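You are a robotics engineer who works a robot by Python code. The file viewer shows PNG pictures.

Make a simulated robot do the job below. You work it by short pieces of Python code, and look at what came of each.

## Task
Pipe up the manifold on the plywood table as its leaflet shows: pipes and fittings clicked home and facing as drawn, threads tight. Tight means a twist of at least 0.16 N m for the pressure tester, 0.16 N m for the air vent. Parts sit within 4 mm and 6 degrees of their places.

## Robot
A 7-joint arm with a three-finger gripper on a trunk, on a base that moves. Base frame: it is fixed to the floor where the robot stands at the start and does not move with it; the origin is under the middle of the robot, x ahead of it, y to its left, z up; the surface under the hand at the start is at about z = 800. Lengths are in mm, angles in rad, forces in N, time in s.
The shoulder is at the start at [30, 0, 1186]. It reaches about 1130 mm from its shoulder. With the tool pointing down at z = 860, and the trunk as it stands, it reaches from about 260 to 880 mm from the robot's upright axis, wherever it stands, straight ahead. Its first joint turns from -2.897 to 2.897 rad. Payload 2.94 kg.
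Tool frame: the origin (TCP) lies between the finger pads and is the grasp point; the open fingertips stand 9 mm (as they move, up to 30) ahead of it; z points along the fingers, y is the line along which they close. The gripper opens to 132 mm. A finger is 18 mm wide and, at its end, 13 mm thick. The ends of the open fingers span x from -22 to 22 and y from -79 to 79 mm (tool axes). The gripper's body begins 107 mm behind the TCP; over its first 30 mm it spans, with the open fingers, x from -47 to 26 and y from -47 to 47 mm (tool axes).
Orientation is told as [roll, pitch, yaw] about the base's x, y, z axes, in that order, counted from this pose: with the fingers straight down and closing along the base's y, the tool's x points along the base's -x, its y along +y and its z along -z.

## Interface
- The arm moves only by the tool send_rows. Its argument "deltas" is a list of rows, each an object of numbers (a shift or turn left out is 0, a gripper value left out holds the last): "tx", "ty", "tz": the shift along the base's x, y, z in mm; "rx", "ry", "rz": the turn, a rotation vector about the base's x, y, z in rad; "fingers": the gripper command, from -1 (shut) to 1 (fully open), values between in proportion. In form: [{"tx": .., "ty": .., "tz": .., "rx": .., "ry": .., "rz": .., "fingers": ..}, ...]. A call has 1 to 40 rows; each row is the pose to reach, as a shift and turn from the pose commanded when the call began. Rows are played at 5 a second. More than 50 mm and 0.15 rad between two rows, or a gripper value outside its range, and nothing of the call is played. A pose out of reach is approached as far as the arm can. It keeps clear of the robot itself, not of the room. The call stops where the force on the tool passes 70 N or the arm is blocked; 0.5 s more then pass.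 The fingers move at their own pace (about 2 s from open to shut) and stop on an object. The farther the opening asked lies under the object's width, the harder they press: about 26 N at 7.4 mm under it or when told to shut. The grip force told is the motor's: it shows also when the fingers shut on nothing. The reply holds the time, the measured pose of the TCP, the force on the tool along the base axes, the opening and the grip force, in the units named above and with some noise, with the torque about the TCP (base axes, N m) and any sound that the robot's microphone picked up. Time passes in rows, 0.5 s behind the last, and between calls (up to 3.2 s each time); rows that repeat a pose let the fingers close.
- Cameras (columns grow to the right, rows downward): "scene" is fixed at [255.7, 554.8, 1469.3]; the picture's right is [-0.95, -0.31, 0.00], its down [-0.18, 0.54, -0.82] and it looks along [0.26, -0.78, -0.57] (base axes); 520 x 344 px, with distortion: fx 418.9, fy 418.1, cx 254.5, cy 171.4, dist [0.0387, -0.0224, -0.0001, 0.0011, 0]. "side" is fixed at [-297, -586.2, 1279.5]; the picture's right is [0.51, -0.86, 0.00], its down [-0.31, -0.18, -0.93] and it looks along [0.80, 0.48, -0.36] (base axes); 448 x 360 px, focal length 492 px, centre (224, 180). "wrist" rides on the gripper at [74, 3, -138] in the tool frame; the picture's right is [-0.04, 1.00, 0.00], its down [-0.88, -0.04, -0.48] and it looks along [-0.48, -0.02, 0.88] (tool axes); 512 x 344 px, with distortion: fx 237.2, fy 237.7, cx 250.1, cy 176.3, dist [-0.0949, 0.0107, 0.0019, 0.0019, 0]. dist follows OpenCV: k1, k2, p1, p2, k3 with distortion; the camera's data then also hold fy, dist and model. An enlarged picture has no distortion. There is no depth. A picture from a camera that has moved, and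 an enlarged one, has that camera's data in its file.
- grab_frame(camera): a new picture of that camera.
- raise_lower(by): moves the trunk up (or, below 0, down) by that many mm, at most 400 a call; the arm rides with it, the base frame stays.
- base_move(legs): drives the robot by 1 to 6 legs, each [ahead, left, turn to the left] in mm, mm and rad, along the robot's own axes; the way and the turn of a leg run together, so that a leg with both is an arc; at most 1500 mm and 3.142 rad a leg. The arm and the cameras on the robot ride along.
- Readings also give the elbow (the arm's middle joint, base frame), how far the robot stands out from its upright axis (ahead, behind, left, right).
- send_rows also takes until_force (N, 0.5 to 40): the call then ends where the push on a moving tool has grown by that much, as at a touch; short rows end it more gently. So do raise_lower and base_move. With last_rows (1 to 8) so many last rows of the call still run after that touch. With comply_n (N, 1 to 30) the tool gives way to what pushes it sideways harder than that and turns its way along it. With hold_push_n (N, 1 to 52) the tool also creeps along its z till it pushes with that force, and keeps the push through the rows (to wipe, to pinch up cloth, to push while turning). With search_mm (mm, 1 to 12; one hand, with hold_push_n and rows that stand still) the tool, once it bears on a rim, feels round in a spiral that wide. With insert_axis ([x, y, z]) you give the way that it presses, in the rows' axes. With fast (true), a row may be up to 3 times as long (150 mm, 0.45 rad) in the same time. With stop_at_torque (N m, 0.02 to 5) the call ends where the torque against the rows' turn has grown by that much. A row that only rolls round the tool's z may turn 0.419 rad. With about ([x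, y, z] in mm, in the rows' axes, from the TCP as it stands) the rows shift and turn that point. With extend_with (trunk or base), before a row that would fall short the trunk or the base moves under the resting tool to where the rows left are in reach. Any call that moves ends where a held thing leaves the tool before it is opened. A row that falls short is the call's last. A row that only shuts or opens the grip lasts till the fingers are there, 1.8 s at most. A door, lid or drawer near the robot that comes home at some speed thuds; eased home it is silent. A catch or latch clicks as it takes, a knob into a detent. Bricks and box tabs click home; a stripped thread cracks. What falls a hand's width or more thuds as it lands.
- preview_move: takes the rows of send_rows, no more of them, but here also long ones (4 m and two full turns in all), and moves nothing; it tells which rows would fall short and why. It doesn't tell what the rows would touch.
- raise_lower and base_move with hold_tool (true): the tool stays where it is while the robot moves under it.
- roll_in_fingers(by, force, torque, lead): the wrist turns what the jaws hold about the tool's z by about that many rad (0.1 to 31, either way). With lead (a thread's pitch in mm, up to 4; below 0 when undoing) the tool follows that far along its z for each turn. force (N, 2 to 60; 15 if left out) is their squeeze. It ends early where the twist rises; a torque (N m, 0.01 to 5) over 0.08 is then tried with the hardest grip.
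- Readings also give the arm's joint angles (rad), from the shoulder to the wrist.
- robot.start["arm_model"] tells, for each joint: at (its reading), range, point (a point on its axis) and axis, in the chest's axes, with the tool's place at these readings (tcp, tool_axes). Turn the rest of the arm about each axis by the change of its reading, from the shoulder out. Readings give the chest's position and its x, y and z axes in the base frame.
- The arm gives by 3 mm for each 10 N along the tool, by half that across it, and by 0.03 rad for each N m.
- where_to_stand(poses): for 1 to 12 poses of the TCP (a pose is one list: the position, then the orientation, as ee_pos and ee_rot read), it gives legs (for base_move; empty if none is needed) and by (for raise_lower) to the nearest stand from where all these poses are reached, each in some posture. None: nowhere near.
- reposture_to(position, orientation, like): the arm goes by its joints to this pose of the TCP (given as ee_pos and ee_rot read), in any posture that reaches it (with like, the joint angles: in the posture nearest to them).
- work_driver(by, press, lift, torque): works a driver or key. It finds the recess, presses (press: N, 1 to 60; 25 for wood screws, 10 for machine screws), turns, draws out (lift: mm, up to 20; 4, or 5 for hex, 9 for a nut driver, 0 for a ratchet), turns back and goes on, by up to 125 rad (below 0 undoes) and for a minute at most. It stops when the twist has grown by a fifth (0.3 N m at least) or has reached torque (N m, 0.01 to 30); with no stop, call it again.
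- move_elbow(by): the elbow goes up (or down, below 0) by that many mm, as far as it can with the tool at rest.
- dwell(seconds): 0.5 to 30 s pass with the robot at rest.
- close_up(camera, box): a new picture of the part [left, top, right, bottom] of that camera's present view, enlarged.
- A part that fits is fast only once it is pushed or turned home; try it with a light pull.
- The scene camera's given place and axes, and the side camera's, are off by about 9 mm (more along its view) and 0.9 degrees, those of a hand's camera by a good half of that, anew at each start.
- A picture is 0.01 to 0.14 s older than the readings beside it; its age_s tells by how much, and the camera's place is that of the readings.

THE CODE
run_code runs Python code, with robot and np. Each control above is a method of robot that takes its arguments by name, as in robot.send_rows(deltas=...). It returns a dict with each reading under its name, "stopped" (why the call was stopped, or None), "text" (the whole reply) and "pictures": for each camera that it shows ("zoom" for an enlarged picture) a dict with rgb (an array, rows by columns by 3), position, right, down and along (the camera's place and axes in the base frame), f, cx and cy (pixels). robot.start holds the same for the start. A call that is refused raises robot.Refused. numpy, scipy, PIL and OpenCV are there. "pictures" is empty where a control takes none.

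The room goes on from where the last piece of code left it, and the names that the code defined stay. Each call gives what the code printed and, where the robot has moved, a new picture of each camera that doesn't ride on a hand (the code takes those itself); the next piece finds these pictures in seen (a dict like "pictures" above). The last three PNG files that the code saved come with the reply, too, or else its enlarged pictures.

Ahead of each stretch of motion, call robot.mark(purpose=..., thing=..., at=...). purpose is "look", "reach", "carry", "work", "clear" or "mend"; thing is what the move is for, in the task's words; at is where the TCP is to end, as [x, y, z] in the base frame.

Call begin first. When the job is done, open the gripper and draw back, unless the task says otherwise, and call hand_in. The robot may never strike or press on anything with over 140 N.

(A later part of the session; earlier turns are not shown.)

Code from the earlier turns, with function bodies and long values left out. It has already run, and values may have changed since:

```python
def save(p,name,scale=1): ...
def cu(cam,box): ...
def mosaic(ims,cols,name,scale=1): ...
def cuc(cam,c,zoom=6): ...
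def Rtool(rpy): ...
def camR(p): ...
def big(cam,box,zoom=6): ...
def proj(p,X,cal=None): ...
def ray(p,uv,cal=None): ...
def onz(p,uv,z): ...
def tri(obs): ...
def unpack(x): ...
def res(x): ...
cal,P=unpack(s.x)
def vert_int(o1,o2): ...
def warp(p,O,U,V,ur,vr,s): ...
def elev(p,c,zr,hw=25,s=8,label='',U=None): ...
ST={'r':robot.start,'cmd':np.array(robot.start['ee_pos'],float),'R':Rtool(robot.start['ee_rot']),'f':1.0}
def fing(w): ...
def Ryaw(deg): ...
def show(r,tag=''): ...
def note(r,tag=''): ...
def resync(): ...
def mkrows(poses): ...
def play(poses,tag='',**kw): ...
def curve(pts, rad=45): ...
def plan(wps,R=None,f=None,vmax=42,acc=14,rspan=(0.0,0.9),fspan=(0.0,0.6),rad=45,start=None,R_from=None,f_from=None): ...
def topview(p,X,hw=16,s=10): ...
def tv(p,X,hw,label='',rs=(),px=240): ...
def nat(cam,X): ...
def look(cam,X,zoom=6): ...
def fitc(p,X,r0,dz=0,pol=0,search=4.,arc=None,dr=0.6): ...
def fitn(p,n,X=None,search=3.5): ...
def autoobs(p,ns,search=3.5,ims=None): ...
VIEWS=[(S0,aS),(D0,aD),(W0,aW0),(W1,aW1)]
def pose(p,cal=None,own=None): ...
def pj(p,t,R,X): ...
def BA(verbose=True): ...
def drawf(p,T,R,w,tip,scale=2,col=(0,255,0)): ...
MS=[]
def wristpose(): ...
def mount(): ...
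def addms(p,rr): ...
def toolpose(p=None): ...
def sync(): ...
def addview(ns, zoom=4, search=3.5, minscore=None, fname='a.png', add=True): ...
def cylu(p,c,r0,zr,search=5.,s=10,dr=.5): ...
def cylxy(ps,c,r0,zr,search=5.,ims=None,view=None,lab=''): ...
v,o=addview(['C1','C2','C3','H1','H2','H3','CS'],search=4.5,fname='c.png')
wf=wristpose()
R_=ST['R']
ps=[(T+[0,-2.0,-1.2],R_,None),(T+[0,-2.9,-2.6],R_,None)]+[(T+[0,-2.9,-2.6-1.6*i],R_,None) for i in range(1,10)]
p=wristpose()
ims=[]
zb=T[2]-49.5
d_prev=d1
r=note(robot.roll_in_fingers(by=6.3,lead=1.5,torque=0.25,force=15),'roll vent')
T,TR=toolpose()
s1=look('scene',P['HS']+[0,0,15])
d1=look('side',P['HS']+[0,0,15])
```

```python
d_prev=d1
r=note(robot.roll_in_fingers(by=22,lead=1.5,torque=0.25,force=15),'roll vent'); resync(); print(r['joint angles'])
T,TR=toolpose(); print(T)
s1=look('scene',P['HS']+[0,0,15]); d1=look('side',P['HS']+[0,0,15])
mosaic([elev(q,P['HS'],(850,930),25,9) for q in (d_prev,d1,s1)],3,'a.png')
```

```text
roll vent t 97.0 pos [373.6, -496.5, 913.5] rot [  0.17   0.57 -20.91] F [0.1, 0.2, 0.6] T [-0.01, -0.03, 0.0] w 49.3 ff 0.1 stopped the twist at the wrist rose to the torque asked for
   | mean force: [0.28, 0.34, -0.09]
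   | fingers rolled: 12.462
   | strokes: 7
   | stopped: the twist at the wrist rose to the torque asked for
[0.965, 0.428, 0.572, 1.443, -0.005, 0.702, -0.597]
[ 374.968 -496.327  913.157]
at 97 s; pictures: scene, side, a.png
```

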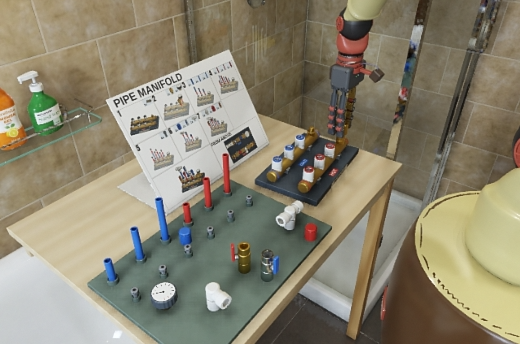

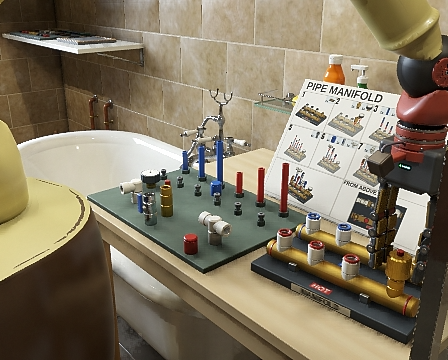

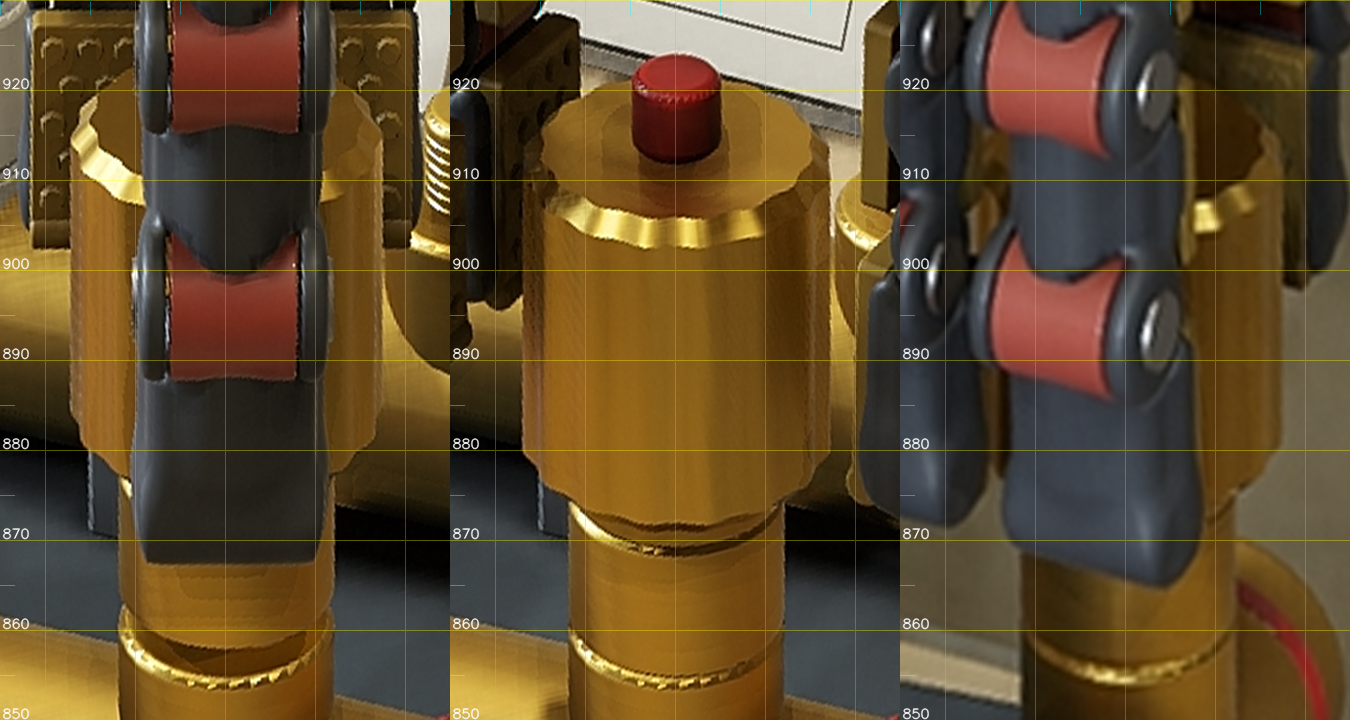

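```python
def pre(name,g,R,w,rise,hover=35,zt=None,purpose='reach',w_rise=None,via=(),rad=60,fspan=(0.3,0.7),rspan=(0.2,0.85)):
    # leave straight up, cross over, come down to a hover over g
    g=np.asarray(g,float); robot.mark(purpose=purpose,thing=name,at=g.tolist())
    c0=ST['cmd'].copy(); z1=c0[2]+rise; z2=max(g[2]+hover+35,zt or 0)
    ps=plan([np.r_[c0[:2],z1]]+list(via)+[np.r_[g[:2],z2],g+[0,0,hover]],R=R,f=None if w is None else fing(w),rspan=rspan,fspan=fspan,rad=rad)
    r=play(ps,purpose+' '+name); p=wristpose(); addms(p,r); T,TR=toolpose(p); print('   err',(T-ST['cmd']).round(2),'rows',len(ps)); return T
def grasp(name,g,close=-1.0):
    T=sync(); g=np.asarray(g,float)
    ps=plan([np.r_[g[:2],g[2]+(T[2]-g[2])*.55],g],acc=8,vmax=20)
    ps+=[(g,ST['R'],close)]
    r=play(ps,'grasp '+name); p=wristpose(); addms(p,r); T,TR=toolpose(p); print('   T',T.round(2),'err',(T-g).round(2)); return T,TR
T=sync(); ST['f']=fing(49.3)
g=np.array([P['gauge'][0],P['gauge'][1],860.]); print(g)
T=pre('pressure tester',g,Ryaw(-21),66,rise=95,hover=40,zt=960)
v,o=addview(['I1','I2','I3','I4','I5','I6','Bs','Bm','Bl','gauge','elbow','bcap'],search=3,fname='c.png'); print(list(o)); BA()
save(wristpose(),'b.png',2); print(P['gauge'])
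```

```text
[586.093 137.34  860.   ]
reach pressure tester t 102.4 pos [585.5, 138.5, 899.1] rot [ -0.4   -0.17 -21.14] F [0.3, 0.3, -0.2] T [0.01, 0.03, 0.0] w 65.5 ff 0.1 stopped None
   | joints allow a turn about the tool's z of: [2.269, -3.491]
   err [ 0.35 -0.02 -2.13] rows 22
['I2', 'I3', 'I4', 'I5', 'I6', 'Bs', 'Bm', 'gauge', 'elbow', 'bcap']
rms 0.4789088640379157
side [ 2.49  3.01 -3.31] [-8.7  4.5 -1.2] +- [1.5 2.6 1.7] [1.  1.6 1.2]
scene [-1.85 -3.03 -2.73] [ -1.1 -19.5  -4.3] +- [1.5 2.4 2.1] [1.2 1.7 1.3]
wrist [-0.24  1.37  2.86] [-1.3 -0.7  1.2] +- [0.8 1.4 2.5] [1.4 1.2 1.5]
own 2 [ 0.25  0.33 -0.48] [ 0.2  0.4 -0.4]
own 3 [ 0.19 -0.07  0.35] [-0.8 -0.7 -0.1]
own 4 [-0.11  0.34  0.37] [-0.   0.7 -0.1]
own 5 [-0.12 -0.23 -0.1 ] [ 0.6 -0.3  0.2]
own 6 [-0.23 -0.31 -0.09] [-0.2 -0.2  0.5]
sd I3 [0.916 0.885 2.78 ] C1 [0.947 0.867 2.771]
spacing 70.03818869285678 64.96325075280376 89.85931866538053 60.05984936673258
[586.593 137.535 851.916]
at 102 s; pictures: scene, side, c.png, b.png
```

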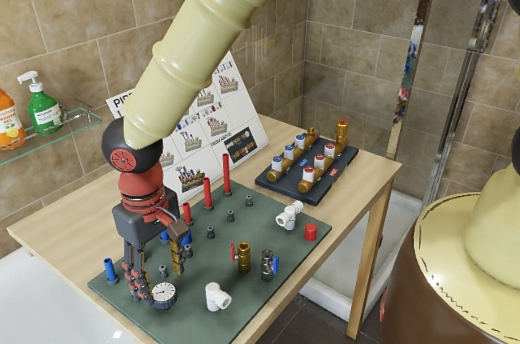

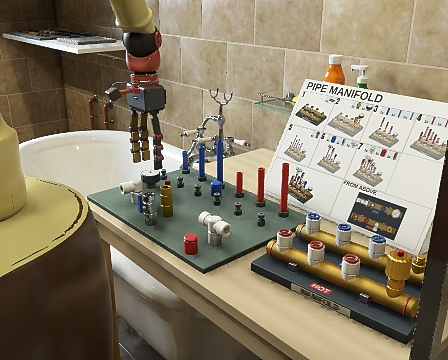

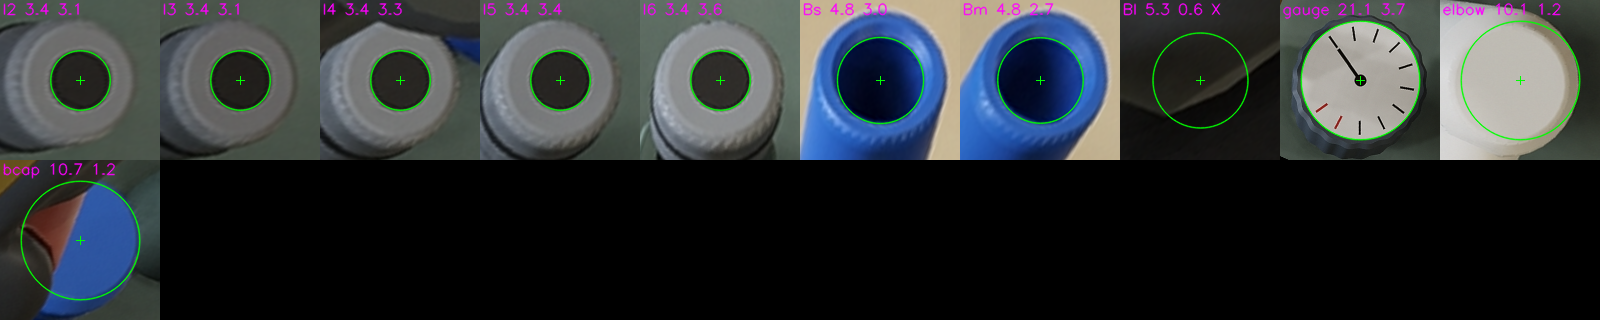

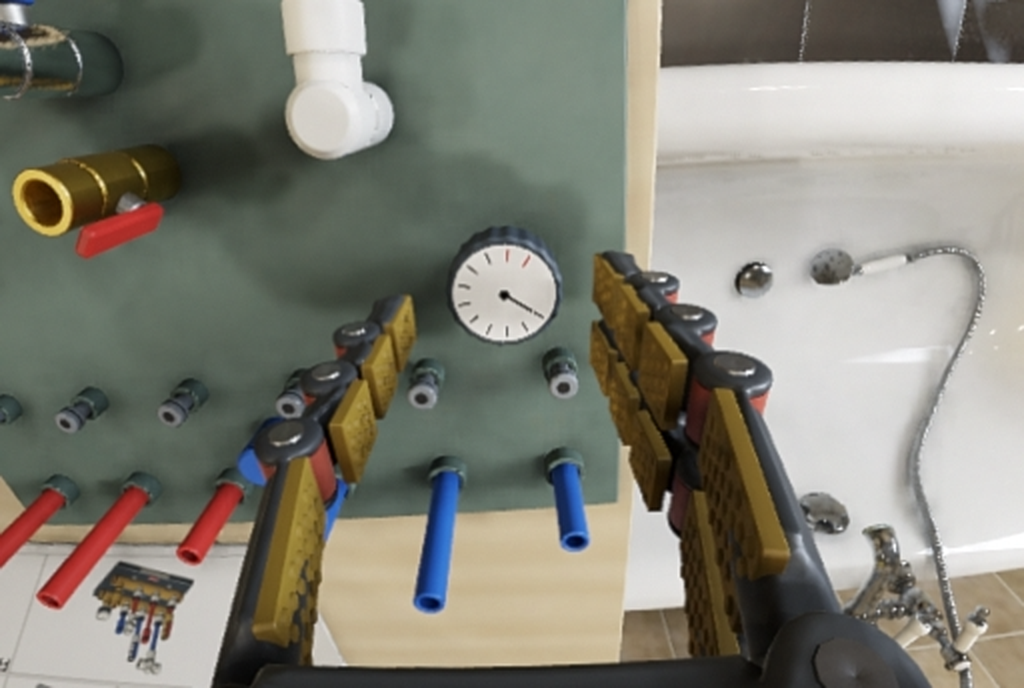

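```python
VIEWS[-1][1].pop('bcap');VIEWS[-1][1].pop('elbow'); BA(False)
g=np.array([P['gauge'][0],P['gauge'][1],859.])
T,TR=grasp('pressure tester',g)
w1=look('wrist',P['gauge'],3); q=fitn(w1,'gauge'); off=(q[0]-T)@TR; print('gauge in tool',off,q[1:])
ZM=P['gauge'][2]-38.5; print('mat z',ZM, P['Bs'][2]-60)
drop=T[2]-ZM
assert 44<ST['r']['width']<50
Rg=Ryaw(-108)
h=np.r_[P['CS'][:2]-(Rg@np.r_[off[:2],0])[:2],P['CS'][2]+drop-7]
T=pre('pressure tester',h,Rg,None,rise=125,hover=16,zt=985,purpose='carry',rad=70,via=[])
s1=look('scene',P['CS']+[0,0,15]); d1=look('side',P['CS']+[0,0,15]); w1=look('wrist',T+[0,0,-10],3)
ims=[]; zb=T[2]-drop
print('nut',cylxy([s1,d1],P['CS'],12,(zb+1,zb+6),ims=ims,view=(855,930)))
print('stud',cylxy([s1,d1],P['CS'],7,(865,871),search=2,ims=ims,view=(855,930)),P['CS'])
q=fitn(w1,'gauge',np.r_[P['CS'][:2],zb+38.5]); print('dial',q)
mosaic(ims,4,'a.png'); mosaic([s1,d1,w1],3,'b.png',1.25)
```

```text
grasp pressure tester t 105.1 pos [585.9, 136.8, 861.3] rot [ -0.34  -0.06 -21.14] F [0.0, 0.0, -0.7] T [0.02, -0.02, 0.0] w 46.9 ff 25.5 stopped None
   | joints allow a turn about the tool's z of: [2.269, -3.491]
   T [585.67 137.82 860.54] err [-0.94  0.25  1.54]
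gauge in tool [-1.33   0.04   8.453] (np.float64(21.04), np.float64(3.681628870353682))
mat z 813.5849932884186 813.8267650409676
carry pressure tester t 110.7 pos [460.3, -512.9, 933.8] rot [  -0.23   -0.11 -107.95] F [-0.9, -0.8, -0.5] T [-0.04, 0.04, 0.0] w 46.9 ff 25.4 stopped None
   | joints allow a turn about the tool's z of: [1.92, -4.014]
   err [-1.32  0.53  2.13] rows 22
nut (array([ 459.763, -513.113]), [('scene', np.float64(1.75), np.float64(11.55), 0.6), ('side', np.float64(-1.9), np.float64(11.5), 0.63)])
stud (array([ 461.628, -515.942]), [('scene', np.float64(0.45), np.float64(7.05), 0.54), ('side', np.float64(1.1), np.float64(7.4), 1.14)]) [ 461.87  -514.813  873.219]
dial (array([ 460.51 , -514.353,  922.849]), np.float64(21.060000000000002), np.float64(3.731689289009351))
at 111 s; pictures: scene, side, a.png, b.png
```

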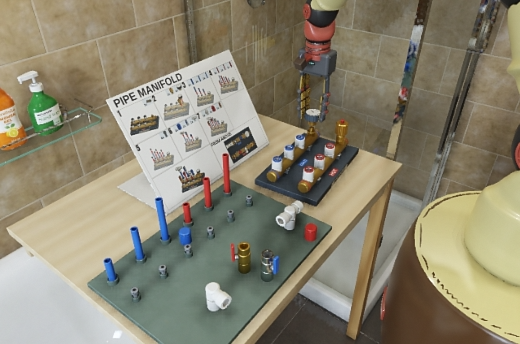

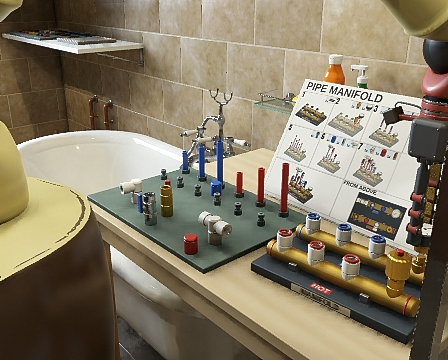

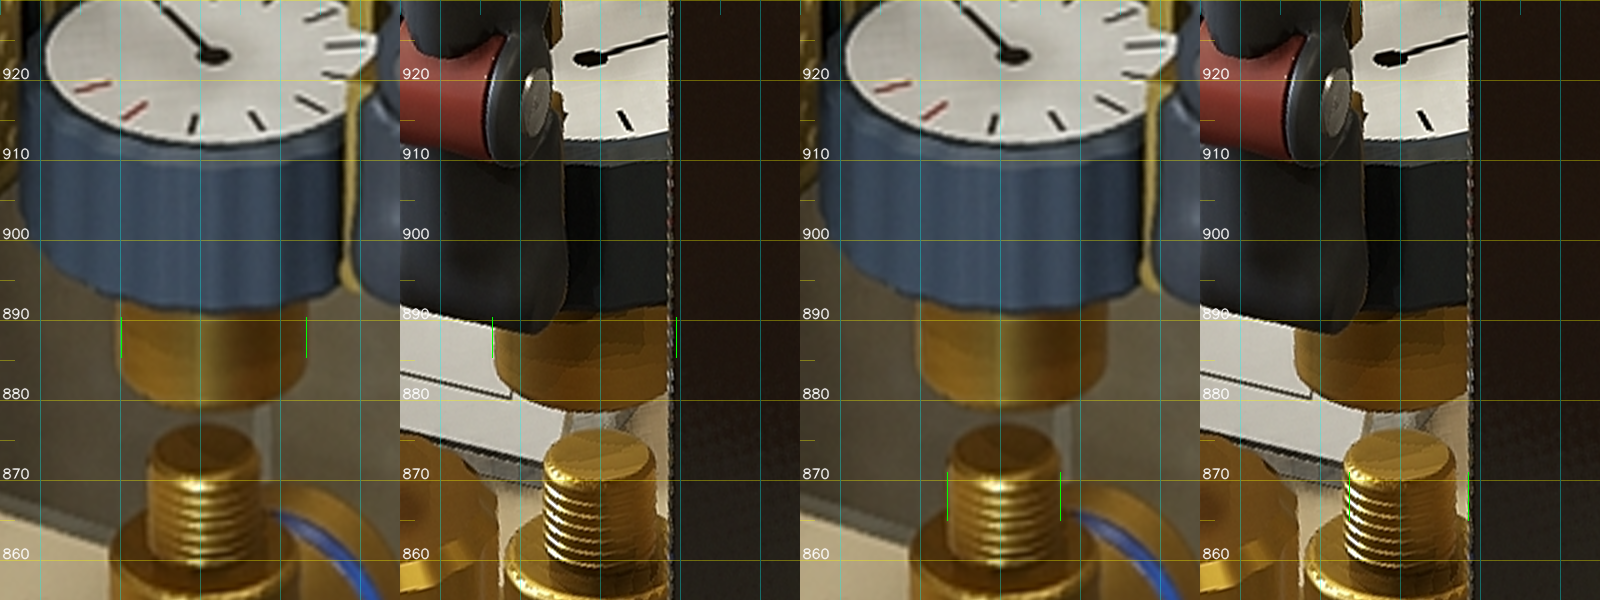

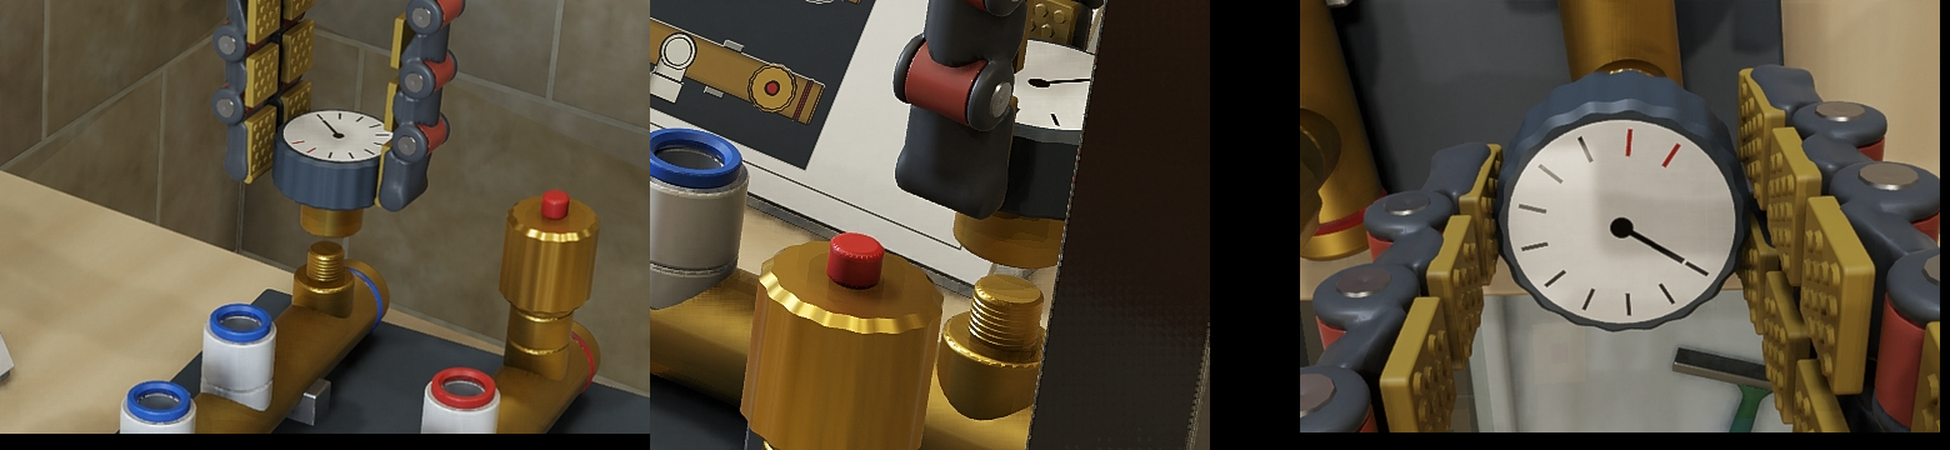

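```python
def setdown(name,dxy,free,more,force=4,step=1.6,purpose='carry',**kw):
    T=sync(); R_=ST['R']; dxy=np.asarray(dxy,float)
    robot.mark(purpose=purpose,thing=name,at=[float(T[0]+dxy[0]),float(T[1]+dxy[1]),float(T[2]-free-more*.6)])
    n=max(2,int(round(free/3.5)))
    ps=[(T+np.r_[dxy*min(1,(i+1)/max(1,n-1)*1.0),-free*(i+1)/n],R_,None) for i in range(n)]
    ps+=[(T+np.r_[dxy,-free-step*i],R_,None) for i in range(1,int(np.ceil(more/step))+1)]
    r=play(ps,name+' down',until_force=force,**kw); p=wristpose(); addms(p,r); T2,TR=toolpose(p); print('   T',T2.round(2),'moved',(T2-T).round(2)); return T2
T=setdown('pressure tester',(1.2,-1.2),9,15,step=2)
print('nut bottom',T[2]-drop)
s1=look('scene',P['CS']+[0,0,15]); d1=look('side',P['CS']+[0,0,15])
mosaic([elev(q,P['CS'],(850,920),30,9) for q in (d1,s1)],2,'a.png')
```

```text
pressure tester down t 113.1 pos [461.3, -513.7, 914.8] rot [  -0.29   -0.17 -107.95] F [-0.1, 2.3, 1.4] T [0.0, 0.05, 0.0] w 46.9 ff 25.3 stopped stopped in row 9: the force on the tool changed by as much as was asked; the commanded pose now lies on the row's line, as far along as the tool got
   | joints allow a turn about the tool's z of: [1.92, -4.014]
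   | stopped in row 9: the force on the tool changed by as much as was asked; the commanded pose now lies on the row's line, as far along as the tool got
   T [ 462.02 -513.81  912.83] moved [  1.09  -0.81 -18.48]
nut bottom 865.8731432201594
at 113 s; pictures: scene, side, a.png
```

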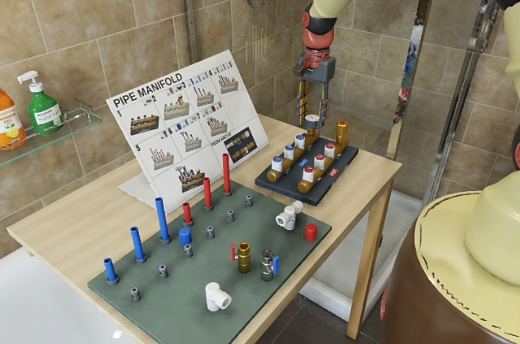

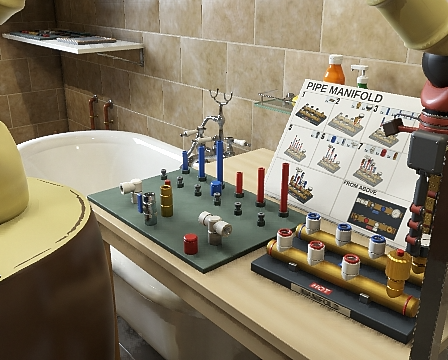

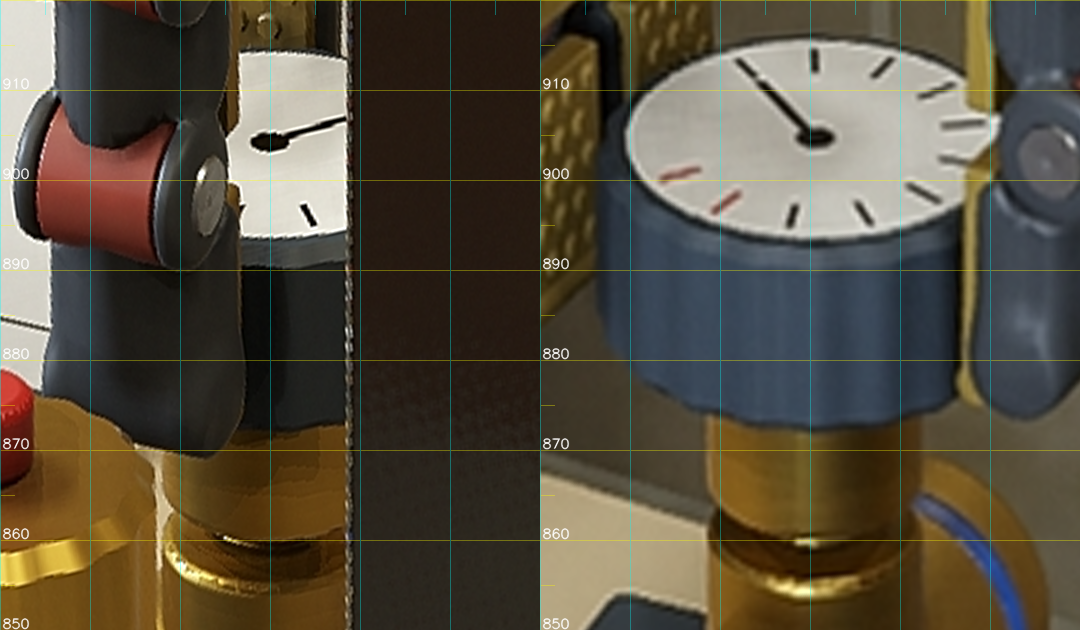

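```python
robot.mark(purpose='work',thing='pressure tester',at=[float(T[0]),float(T[1]),float(T[2]-4.5)])
d_prev=d1
r=note(robot.roll_in_fingers(by=22,lead=1.5,torque=0.25,force=15),'roll gauge'); resync(); print(r['joint angles'])
T,TR=toolpose(); print(T)
s1=look('scene',P['CS']+[0,0,15]); d1=look('side',P['CS']+[0,0,15])
mosaic([elev(q,P['CS'],(850,920),30,9) for q in (d_prev,d1,s1)],3,'a.png')
```

```text
roll gauge t 174.5 pos [461.1, -516.4, 910.3] rot [ -0.06  -0.06 161.63] F [0.5, -0.2, -1.0] T [-0.02, 0.0, -0.02] w 70.0 ff 0.1 stopped None
   | mean force: [-0.37, -0.18, -0.12]
   | fingers rolled: 17.279
   | strokes: 7
[0.876, 0.581, 0.504, 1.255, 0.002, 0.798, 2.585]
[ 460.947 -514.223  910.707]
at 175 s; pictures: scene, side, a.png
```

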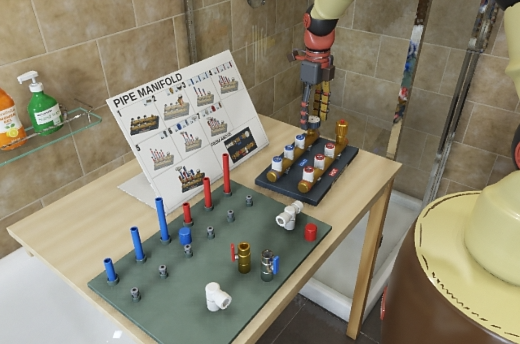

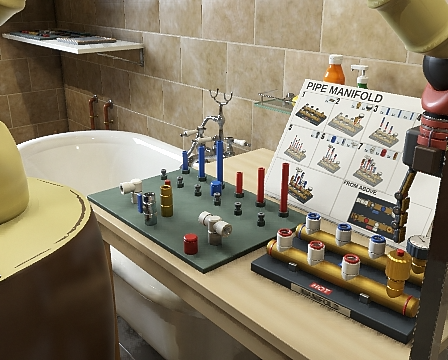

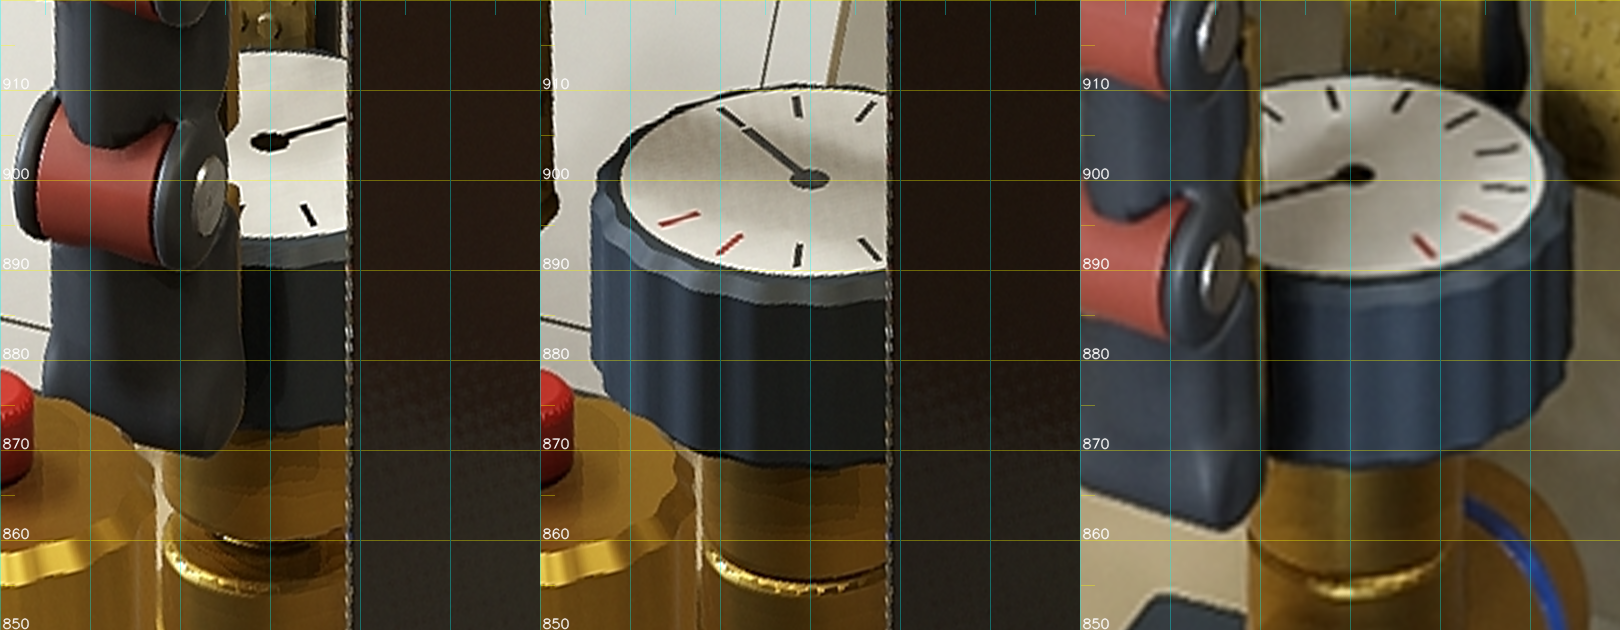

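```python
d_prev=d1
r=note(robot.roll_in_fingers(by=5,lead=1.5,torque=0.25,force=15),'roll gauge'); resync(); print(r['joint angles'])
T,TR=toolpose(); print(T)
s1=look('scene',P['CS']+[0,0,15]); d1=look('side',P['CS']+[0,0,15])
mosaic([elev(q,P['CS'],(850,920),30,9) for q in (d_prev,d1,s1)],3,'a.png')
```

```text
roll gauge t 198.3 pos [461.7, -515.0, 910.5] rot [ -0.23   0.46 -50.53] F [0.0, 0.2, 0.0] T [0.05, 0.0, -0.01] w 70.0 ff 0.0 stopped the twist at the wrist rose to the torque asked for
   | mean force: [0.08, 0.38, -0.23]
   | fingers rolled: 1.501
   | strokes: 3
   | stopped: the twist at the wrist rose to the torque asked for
[0.874, 0.586, 0.501, 1.251, -0.003, 0.805, 0.01]
[ 462.552 -514.706  909.556]
at 198 s; pictures: scene, side, a.png
```

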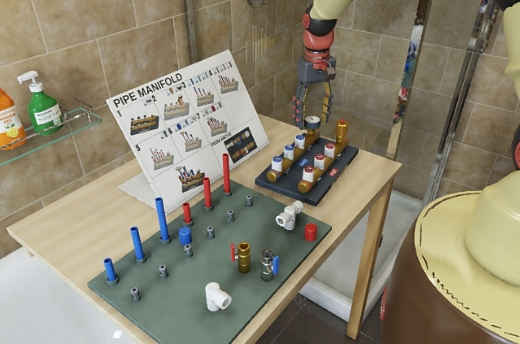

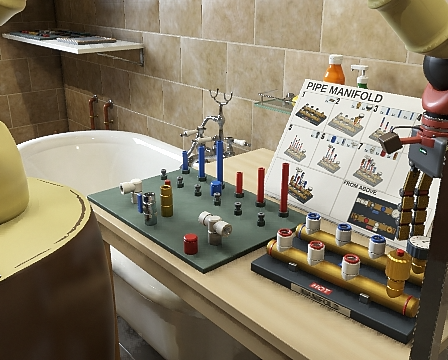

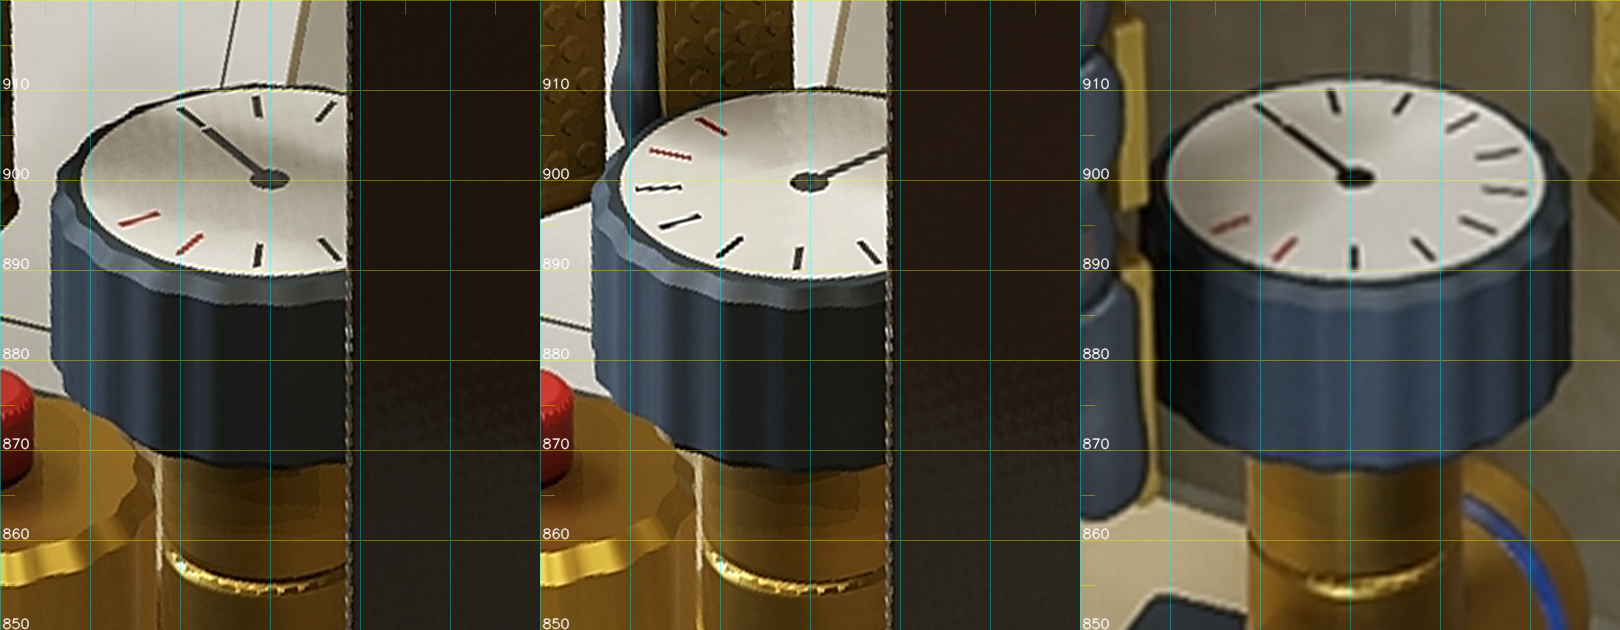

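```python
# obstacle list for path checks: name -> (x,y,radius,top)
OBS={}
def setobs():
    for n in ['Bs','Bm','Bl','Rs','Rm','Rl']: OBS[n]=(*P[n][:2],7.5,P[n][2])
    for n in ['I1','I2','I3','I4','I5','I6']: OBS[n]=(*P[n][:2],8.5,P[n][2])
    for n in ['C1','C2','C3','H1','H2','H3','rcap','bcap']: OBS[n]=(*P[n][:2],13.5,P[n][2])
    OBS['brass']=(*P['brass'][:2],25,884);OBS['chrome']=(*P['chrome'][:2],25,884);OBS['tee']=(*P['tee'][:2],38,868);OBS['elbow']=(*P['elbow'][:2],38,868)
    OBS['vent']=(*P['HS'][:2],17,923);OBS['gauge']=(*P['CS'][:2],24,901)
setobs()
def handpts(w,held=None):
    pts=[]
    for z,th in [(28,13),(10,15),(0,22),(-25,22),(-50,23)]:
        for xs,sg in [((-10,0,10),-1),((-23,-12,-3,3,12,23),1)]:
            for x in xs: pts+=[(x,sg*w/2,z),(x,sg*(w/2+th),z)]
    for x in (-47,-20,0,26):
        for y in (-47,-20,0,20,47): pts.append((x,y,-105))
    for x in (55,75,100):
        for y in (-15,3,20): pts.append((x,y,-120))
    if held is not None:
        rr,dz=held
        for a in np.arange(0,6.28,.785): pts.append((rr*np.cos(a),rr*np.sin(a),dz))
    return np.array(pts,float)
def clearance(ps,held=None,skip=(),w0=None):
    best=(1e9,None,None); prev=(ST['cmd'],ST['R'],ST['f']); w=w0 or ST['r']['width']
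    for i,(p,R,f) in enumerate(ps):
        if f is not None: w=(f+1)*66
        H=handpts(w,held)
        for a in (.25,.5,.75,1):
            X=H@R.T+prev[0]+(p-prev[0])*a
            for n,(x,y,rr,zt) in OBS.items():
                if n in skip: continue
                d=np.hypot(np.maximum(np.hypot(X[:,0]-x,X[:,1]-y)-rr,0),np.maximum(X[:,2]-zt,0)).min()
                if d<best[0]: best=(round(d,1),n,i)
        prev=(p,R,f)
    return best
def pre(name,g,R,w,rise,hover=35,zt=None,purpose='reach',via=(),rad=60,fspan=(0.3,0.7),rspan=(0.2,0.85),held=None,skip=(),need=10,top=30,dry=False):
    g=np.asarray(g,float); c0=ST['cmd'].copy(); z1=c0[2]+rise; z2=max(g[2]+hover+top,zt or 0)
    ps=plan([np.r_[c0[:2],z1]]+[np.asarray(v,float) for v in via]+[np.r_[g[:2],z2],g+[0,0,hover]],R=R,f=None if w is None else fing(w),rspan=rspan,fspan=fspan,rad=rad)
    cl=clearance(ps,held,skip); print('   clearance',cl,'rows',len(ps))
    if dry: return ps
    assert cl[0]>=need,'path too close'
    robot.mark(purpose=purpose,thing=name,at=g.tolist())
    r=play(ps,purpose+' '+name); p=wristpose(); addms(p,r); T,TR=toolpose(p); print('   err',(T-ST['cmd']).round(2)); return T
T=sync(); ST['f']=fing(70)
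g=np.r_[P['Bs'][:2],P['Bs'][2]-2]
T=pre('short blue pipe',g,Ryaw(-15),32,rise=85,hover=38,zt=965,via=[(610,-60,995)],skip=('gauge','Bs'),need=9)
v,o=addview(['I4','I5','I6','Bs','Bm','Bl','Rs'],search=3,fname='c.png'); print(list(o)); BA()
T,TR=toolpose()
s1=look('scene',T+[0,0,-25]); d1=look('side',T+[0,0,-25]); w1=look('wrist',T+[0,0,-20],4)
mosaic([drawf(q,T,TR,ST['r']['width'],26,1.7) for q in (s1,d1,w1)],2,'a.png')
```

```text
clearance (np.float64(12.9), 'C3', 0) rows 22
reach short blue pipe t 203.8 pos [713.1, 120.0, 909.7] rot [  0.    -0.23 -15.01] F [-0.9, -0.3, 0.3] T [0.02, 0.0, 0.02] w 31.5 ff 0.0 stopped None
   | joints allow a turn about the tool's z of: [2.443, -3.316]
   err [-0.16 -2.01 -0.81]
['I4', 'I5', 'I6', 'Bs', 'Bm', 'Bl', 'Rs']
rms 0.4189948771761178
side [ 1.92  3.19 -3.37] [-8.5  5.4 -1.1] +- [1.4 2.6 1.6] [0.9 1.5 1.2]
scene [-2.36 -2.85 -2.31] [ -0.7 -18.9  -3.4] +- [1.4 2.4 1.9] [1.2 1.6 1.2]
wrist [-0.27  1.64  2.98] [-1.4 -1.2  2.1] +- [0.8 1.4 2.5] [1.3 1.1 1.4]
own 2 [ 0.08  0.28 -0.54] [ 0.2  0.2 -0.6]
own 3 [ 0.19 -0.01  0.39] [-0.9 -0.6 -0.1]
own 4 [-0.1   0.41  0.42] [-0.2  0.9 -0.1]
own 5 [-0.18 -0.3  -0.16] [ 0.8 -0.3  0.1]
own 6 [-0.43 -0.12  0.02] [-0.2 -0.1  0.4]
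own 7 [ 0.43 -0.21 -0.08] [ 0.2 -0.1  0.4]
sd I3 [0.824 0.797 2.771] C1 [0.891 0.826 2.764]
spacing 70.02544555250655 64.96055612765129 89.86569175809439 60.061042736506465
at 204 s; pictures: scene, side, c.png, a.png
```

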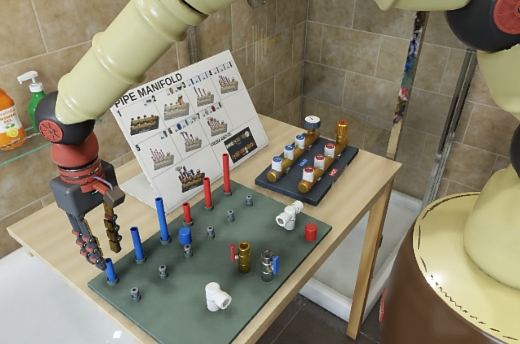

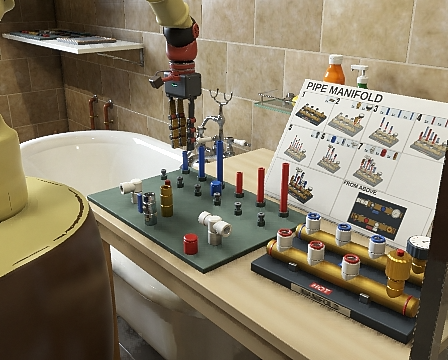

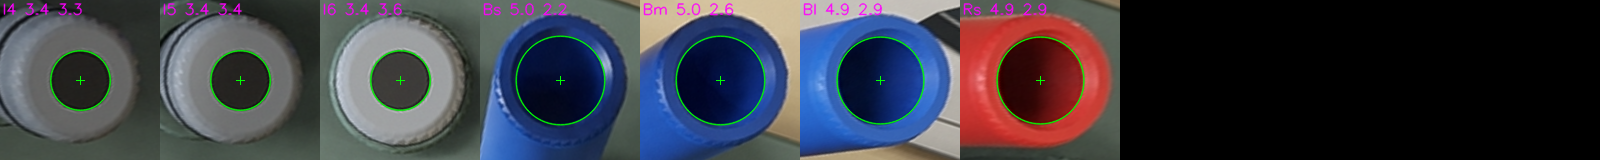

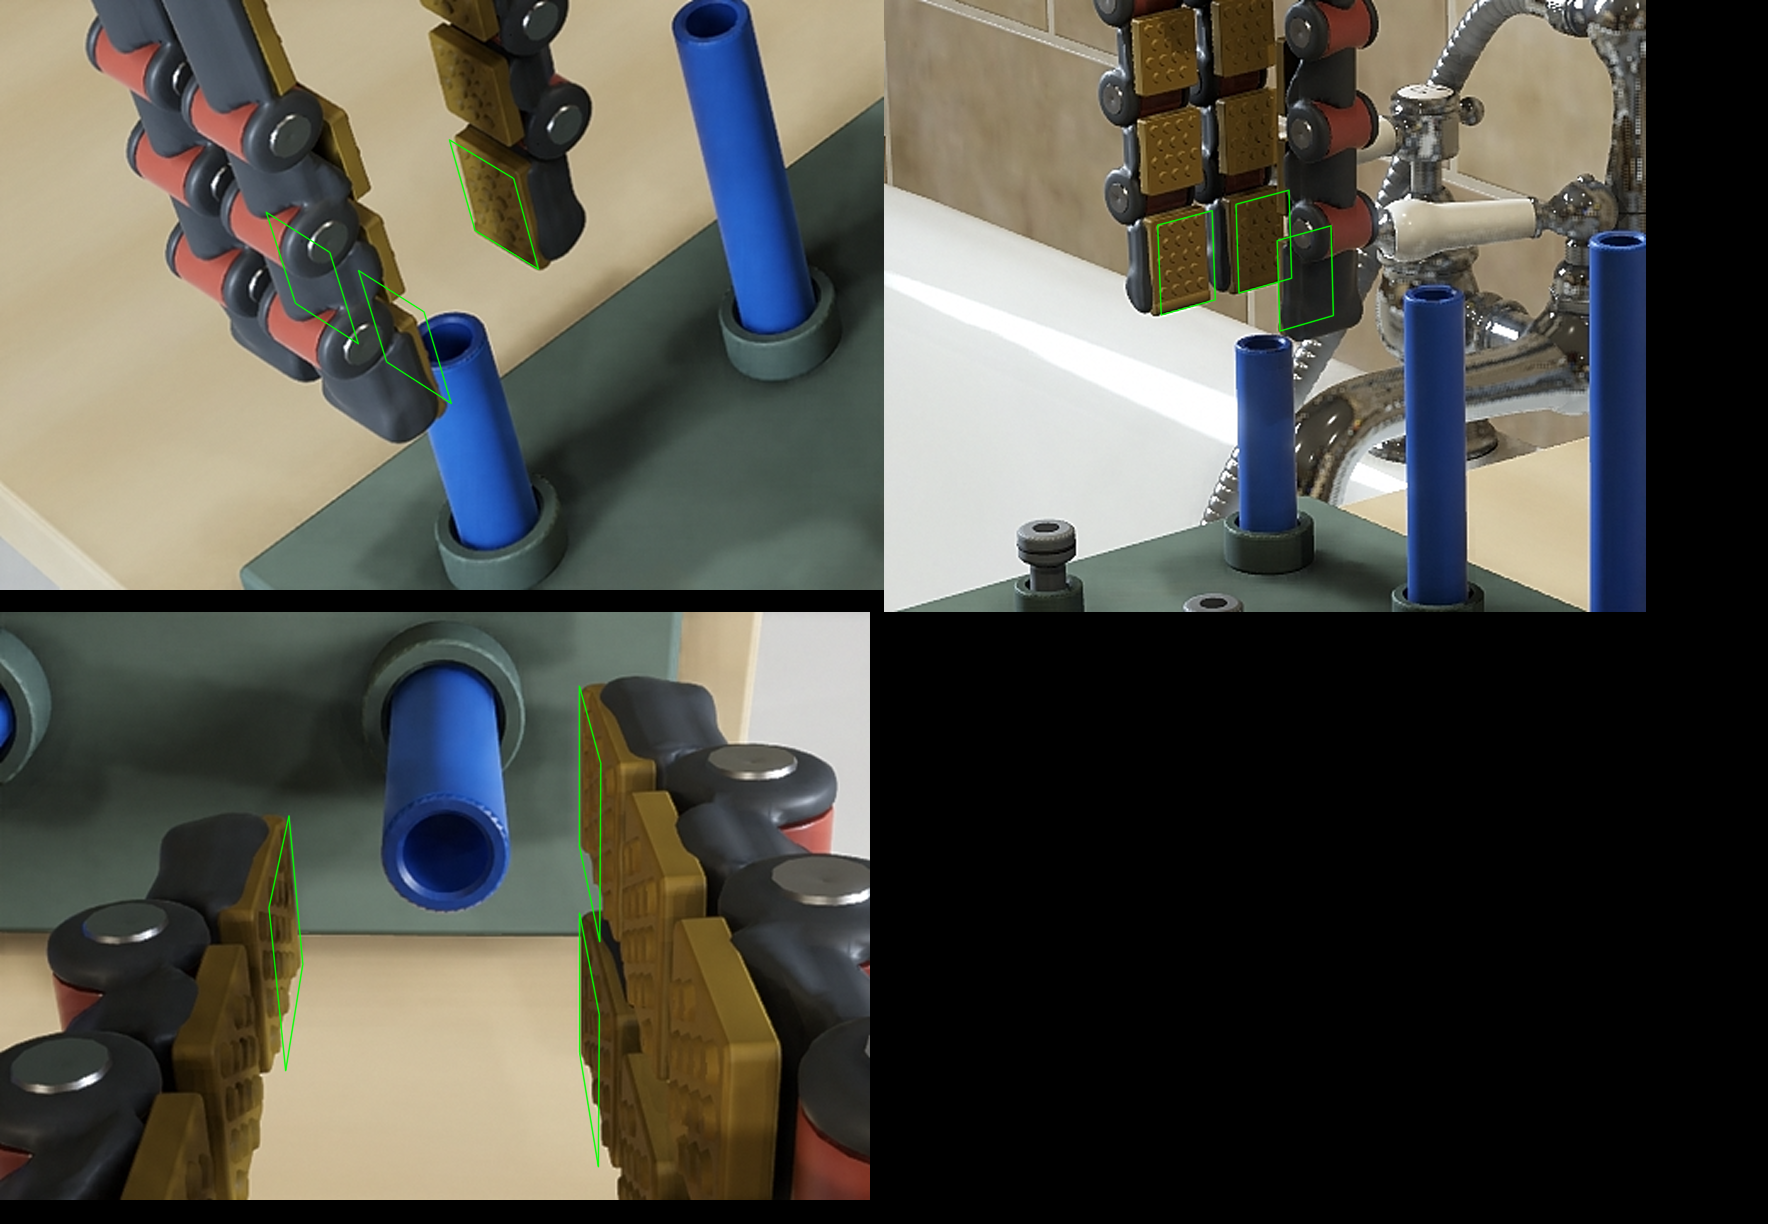

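```python
LEN=dict(Bs=60,Bm=90,Bl=120,Rs=60,Rm=90,Rl=120)
def pipe_pick(n,name,dz=1.):
    g=np.r_[P[n][:2],P[n][2]+dz]
    T,TR=grasp(name,g)
    w1=look('wrist',T+[0,0,-20],4); q=fitn(w1,n); 
    print('   top in tool',((q[0]-T)@TR).round(2),q[1:])
    assert 10<ST['r']['width']<16
    OBS.pop(n); return T,TR,(q[0]-T)@TR,T[2]-(P[n][2]-LEN[n]),w1
def pipe_measure(sock,drop,T,fname='a.png'):
    zb=T[2]-drop; c=P[sock]
    s1=look('scene',c+[0,0,15]); d1=look('side',c+[0,0,15]); w1=look('wrist',c+[0,0,12],4)
    ims=[]
    pe,info=cylxy([s1,d1,w1],c,7.5,(zb+2,zb+14),ims=ims,view=(865,935)); print('   pipe end',pe.round(2),info)
    so=[fitn(q,sock,search=1.5) for q in (s1,d1)]
    se,info=cylxy([s1,d1,w1],c,13.5,(860,874),search=2); print('   socket',se.round(2),info,'map',c.round(2))
    print('   T',T.round(2),'end in tool',((np.r_[pe,zb]-T)@ST['R']).round(2),'gap',round(zb-c[2],1))
    mosaic(ims+[w1],4,fname); return pe,se
T,TR,off,drop,w1=pipe_pick('Bs','short blue pipe'); print(drop)
save(drawf(w1,T,TR,ST['r']['width'],24,1.7),'b.png')
h=np.r_[P['C3'][:2],P['C3'][2]+drop-24]
T=pre('short blue pipe',h,Ryaw(-15),None,rise=85,hover=32,purpose='carry',via=[(600,40,985)],held=(7.5,drop),top=35,need=7)
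pe,se=pipe_measure('C3',drop,T)
```

```text
grasp short blue pipe t 206.4 pos [711.6, 122.0, 876.9] rot [ -0.11  -0.23 -15.13] F [-0.5, 0.4, 0.2] T [-0.01, -0.02, -0.02] w 14.4 ff 26.3 stopped None
   | joints allow a turn about the tool's z of: [2.443, -3.316]
   T [713.13 122.36 875.8 ] err [-0.3   1.57  1.08]
   top in tool [-1.65  0.52  2.09] (np.float64(4.949999999999999), np.float64(1.6518699652067406))
62.0823474801133
   clearance (np.float64(7.9), 'C3', 19) rows 20
carry short blue pipe t 211.4 pos [475.7, -440.4, 950.6] rot [  0.    -0.17 -15.01] F [-0.2, 0.6, 0.0] T [0.01, -0.03, 0.03] w 14.4 ff 26.1 stopped None
   | joints allow a turn about the tool's z of: [3.491, -2.443]
   err [-1.19  1.91 -0.43]
   pipe end [ 477.16 -440.95] [('scene', np.float64(0.25), np.float64(7.35), 0.99), ('side', np.float64(-0.35), np.float64(7.35), 0.95), ('wrist', np.float64(-1.45), np.float64(7.35), 1.16)]
   socket [ 477.47 -441.52] [('scene', np.float64(-0.05), np.float64(13.55), 0.77), ('side', np.float64(0.05), np.float64(13.45), 0.91), ('wrist', np.float64(-0.75), np.float64(13.15), 0.86)] map [ 477.3  -441.85  880.06]
   T [ 476.1  -439.94  949.72] end in tool [-1.29 -0.71 62.08] gap 7.6
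at 211 s; pictures: scene, side, b.png
```

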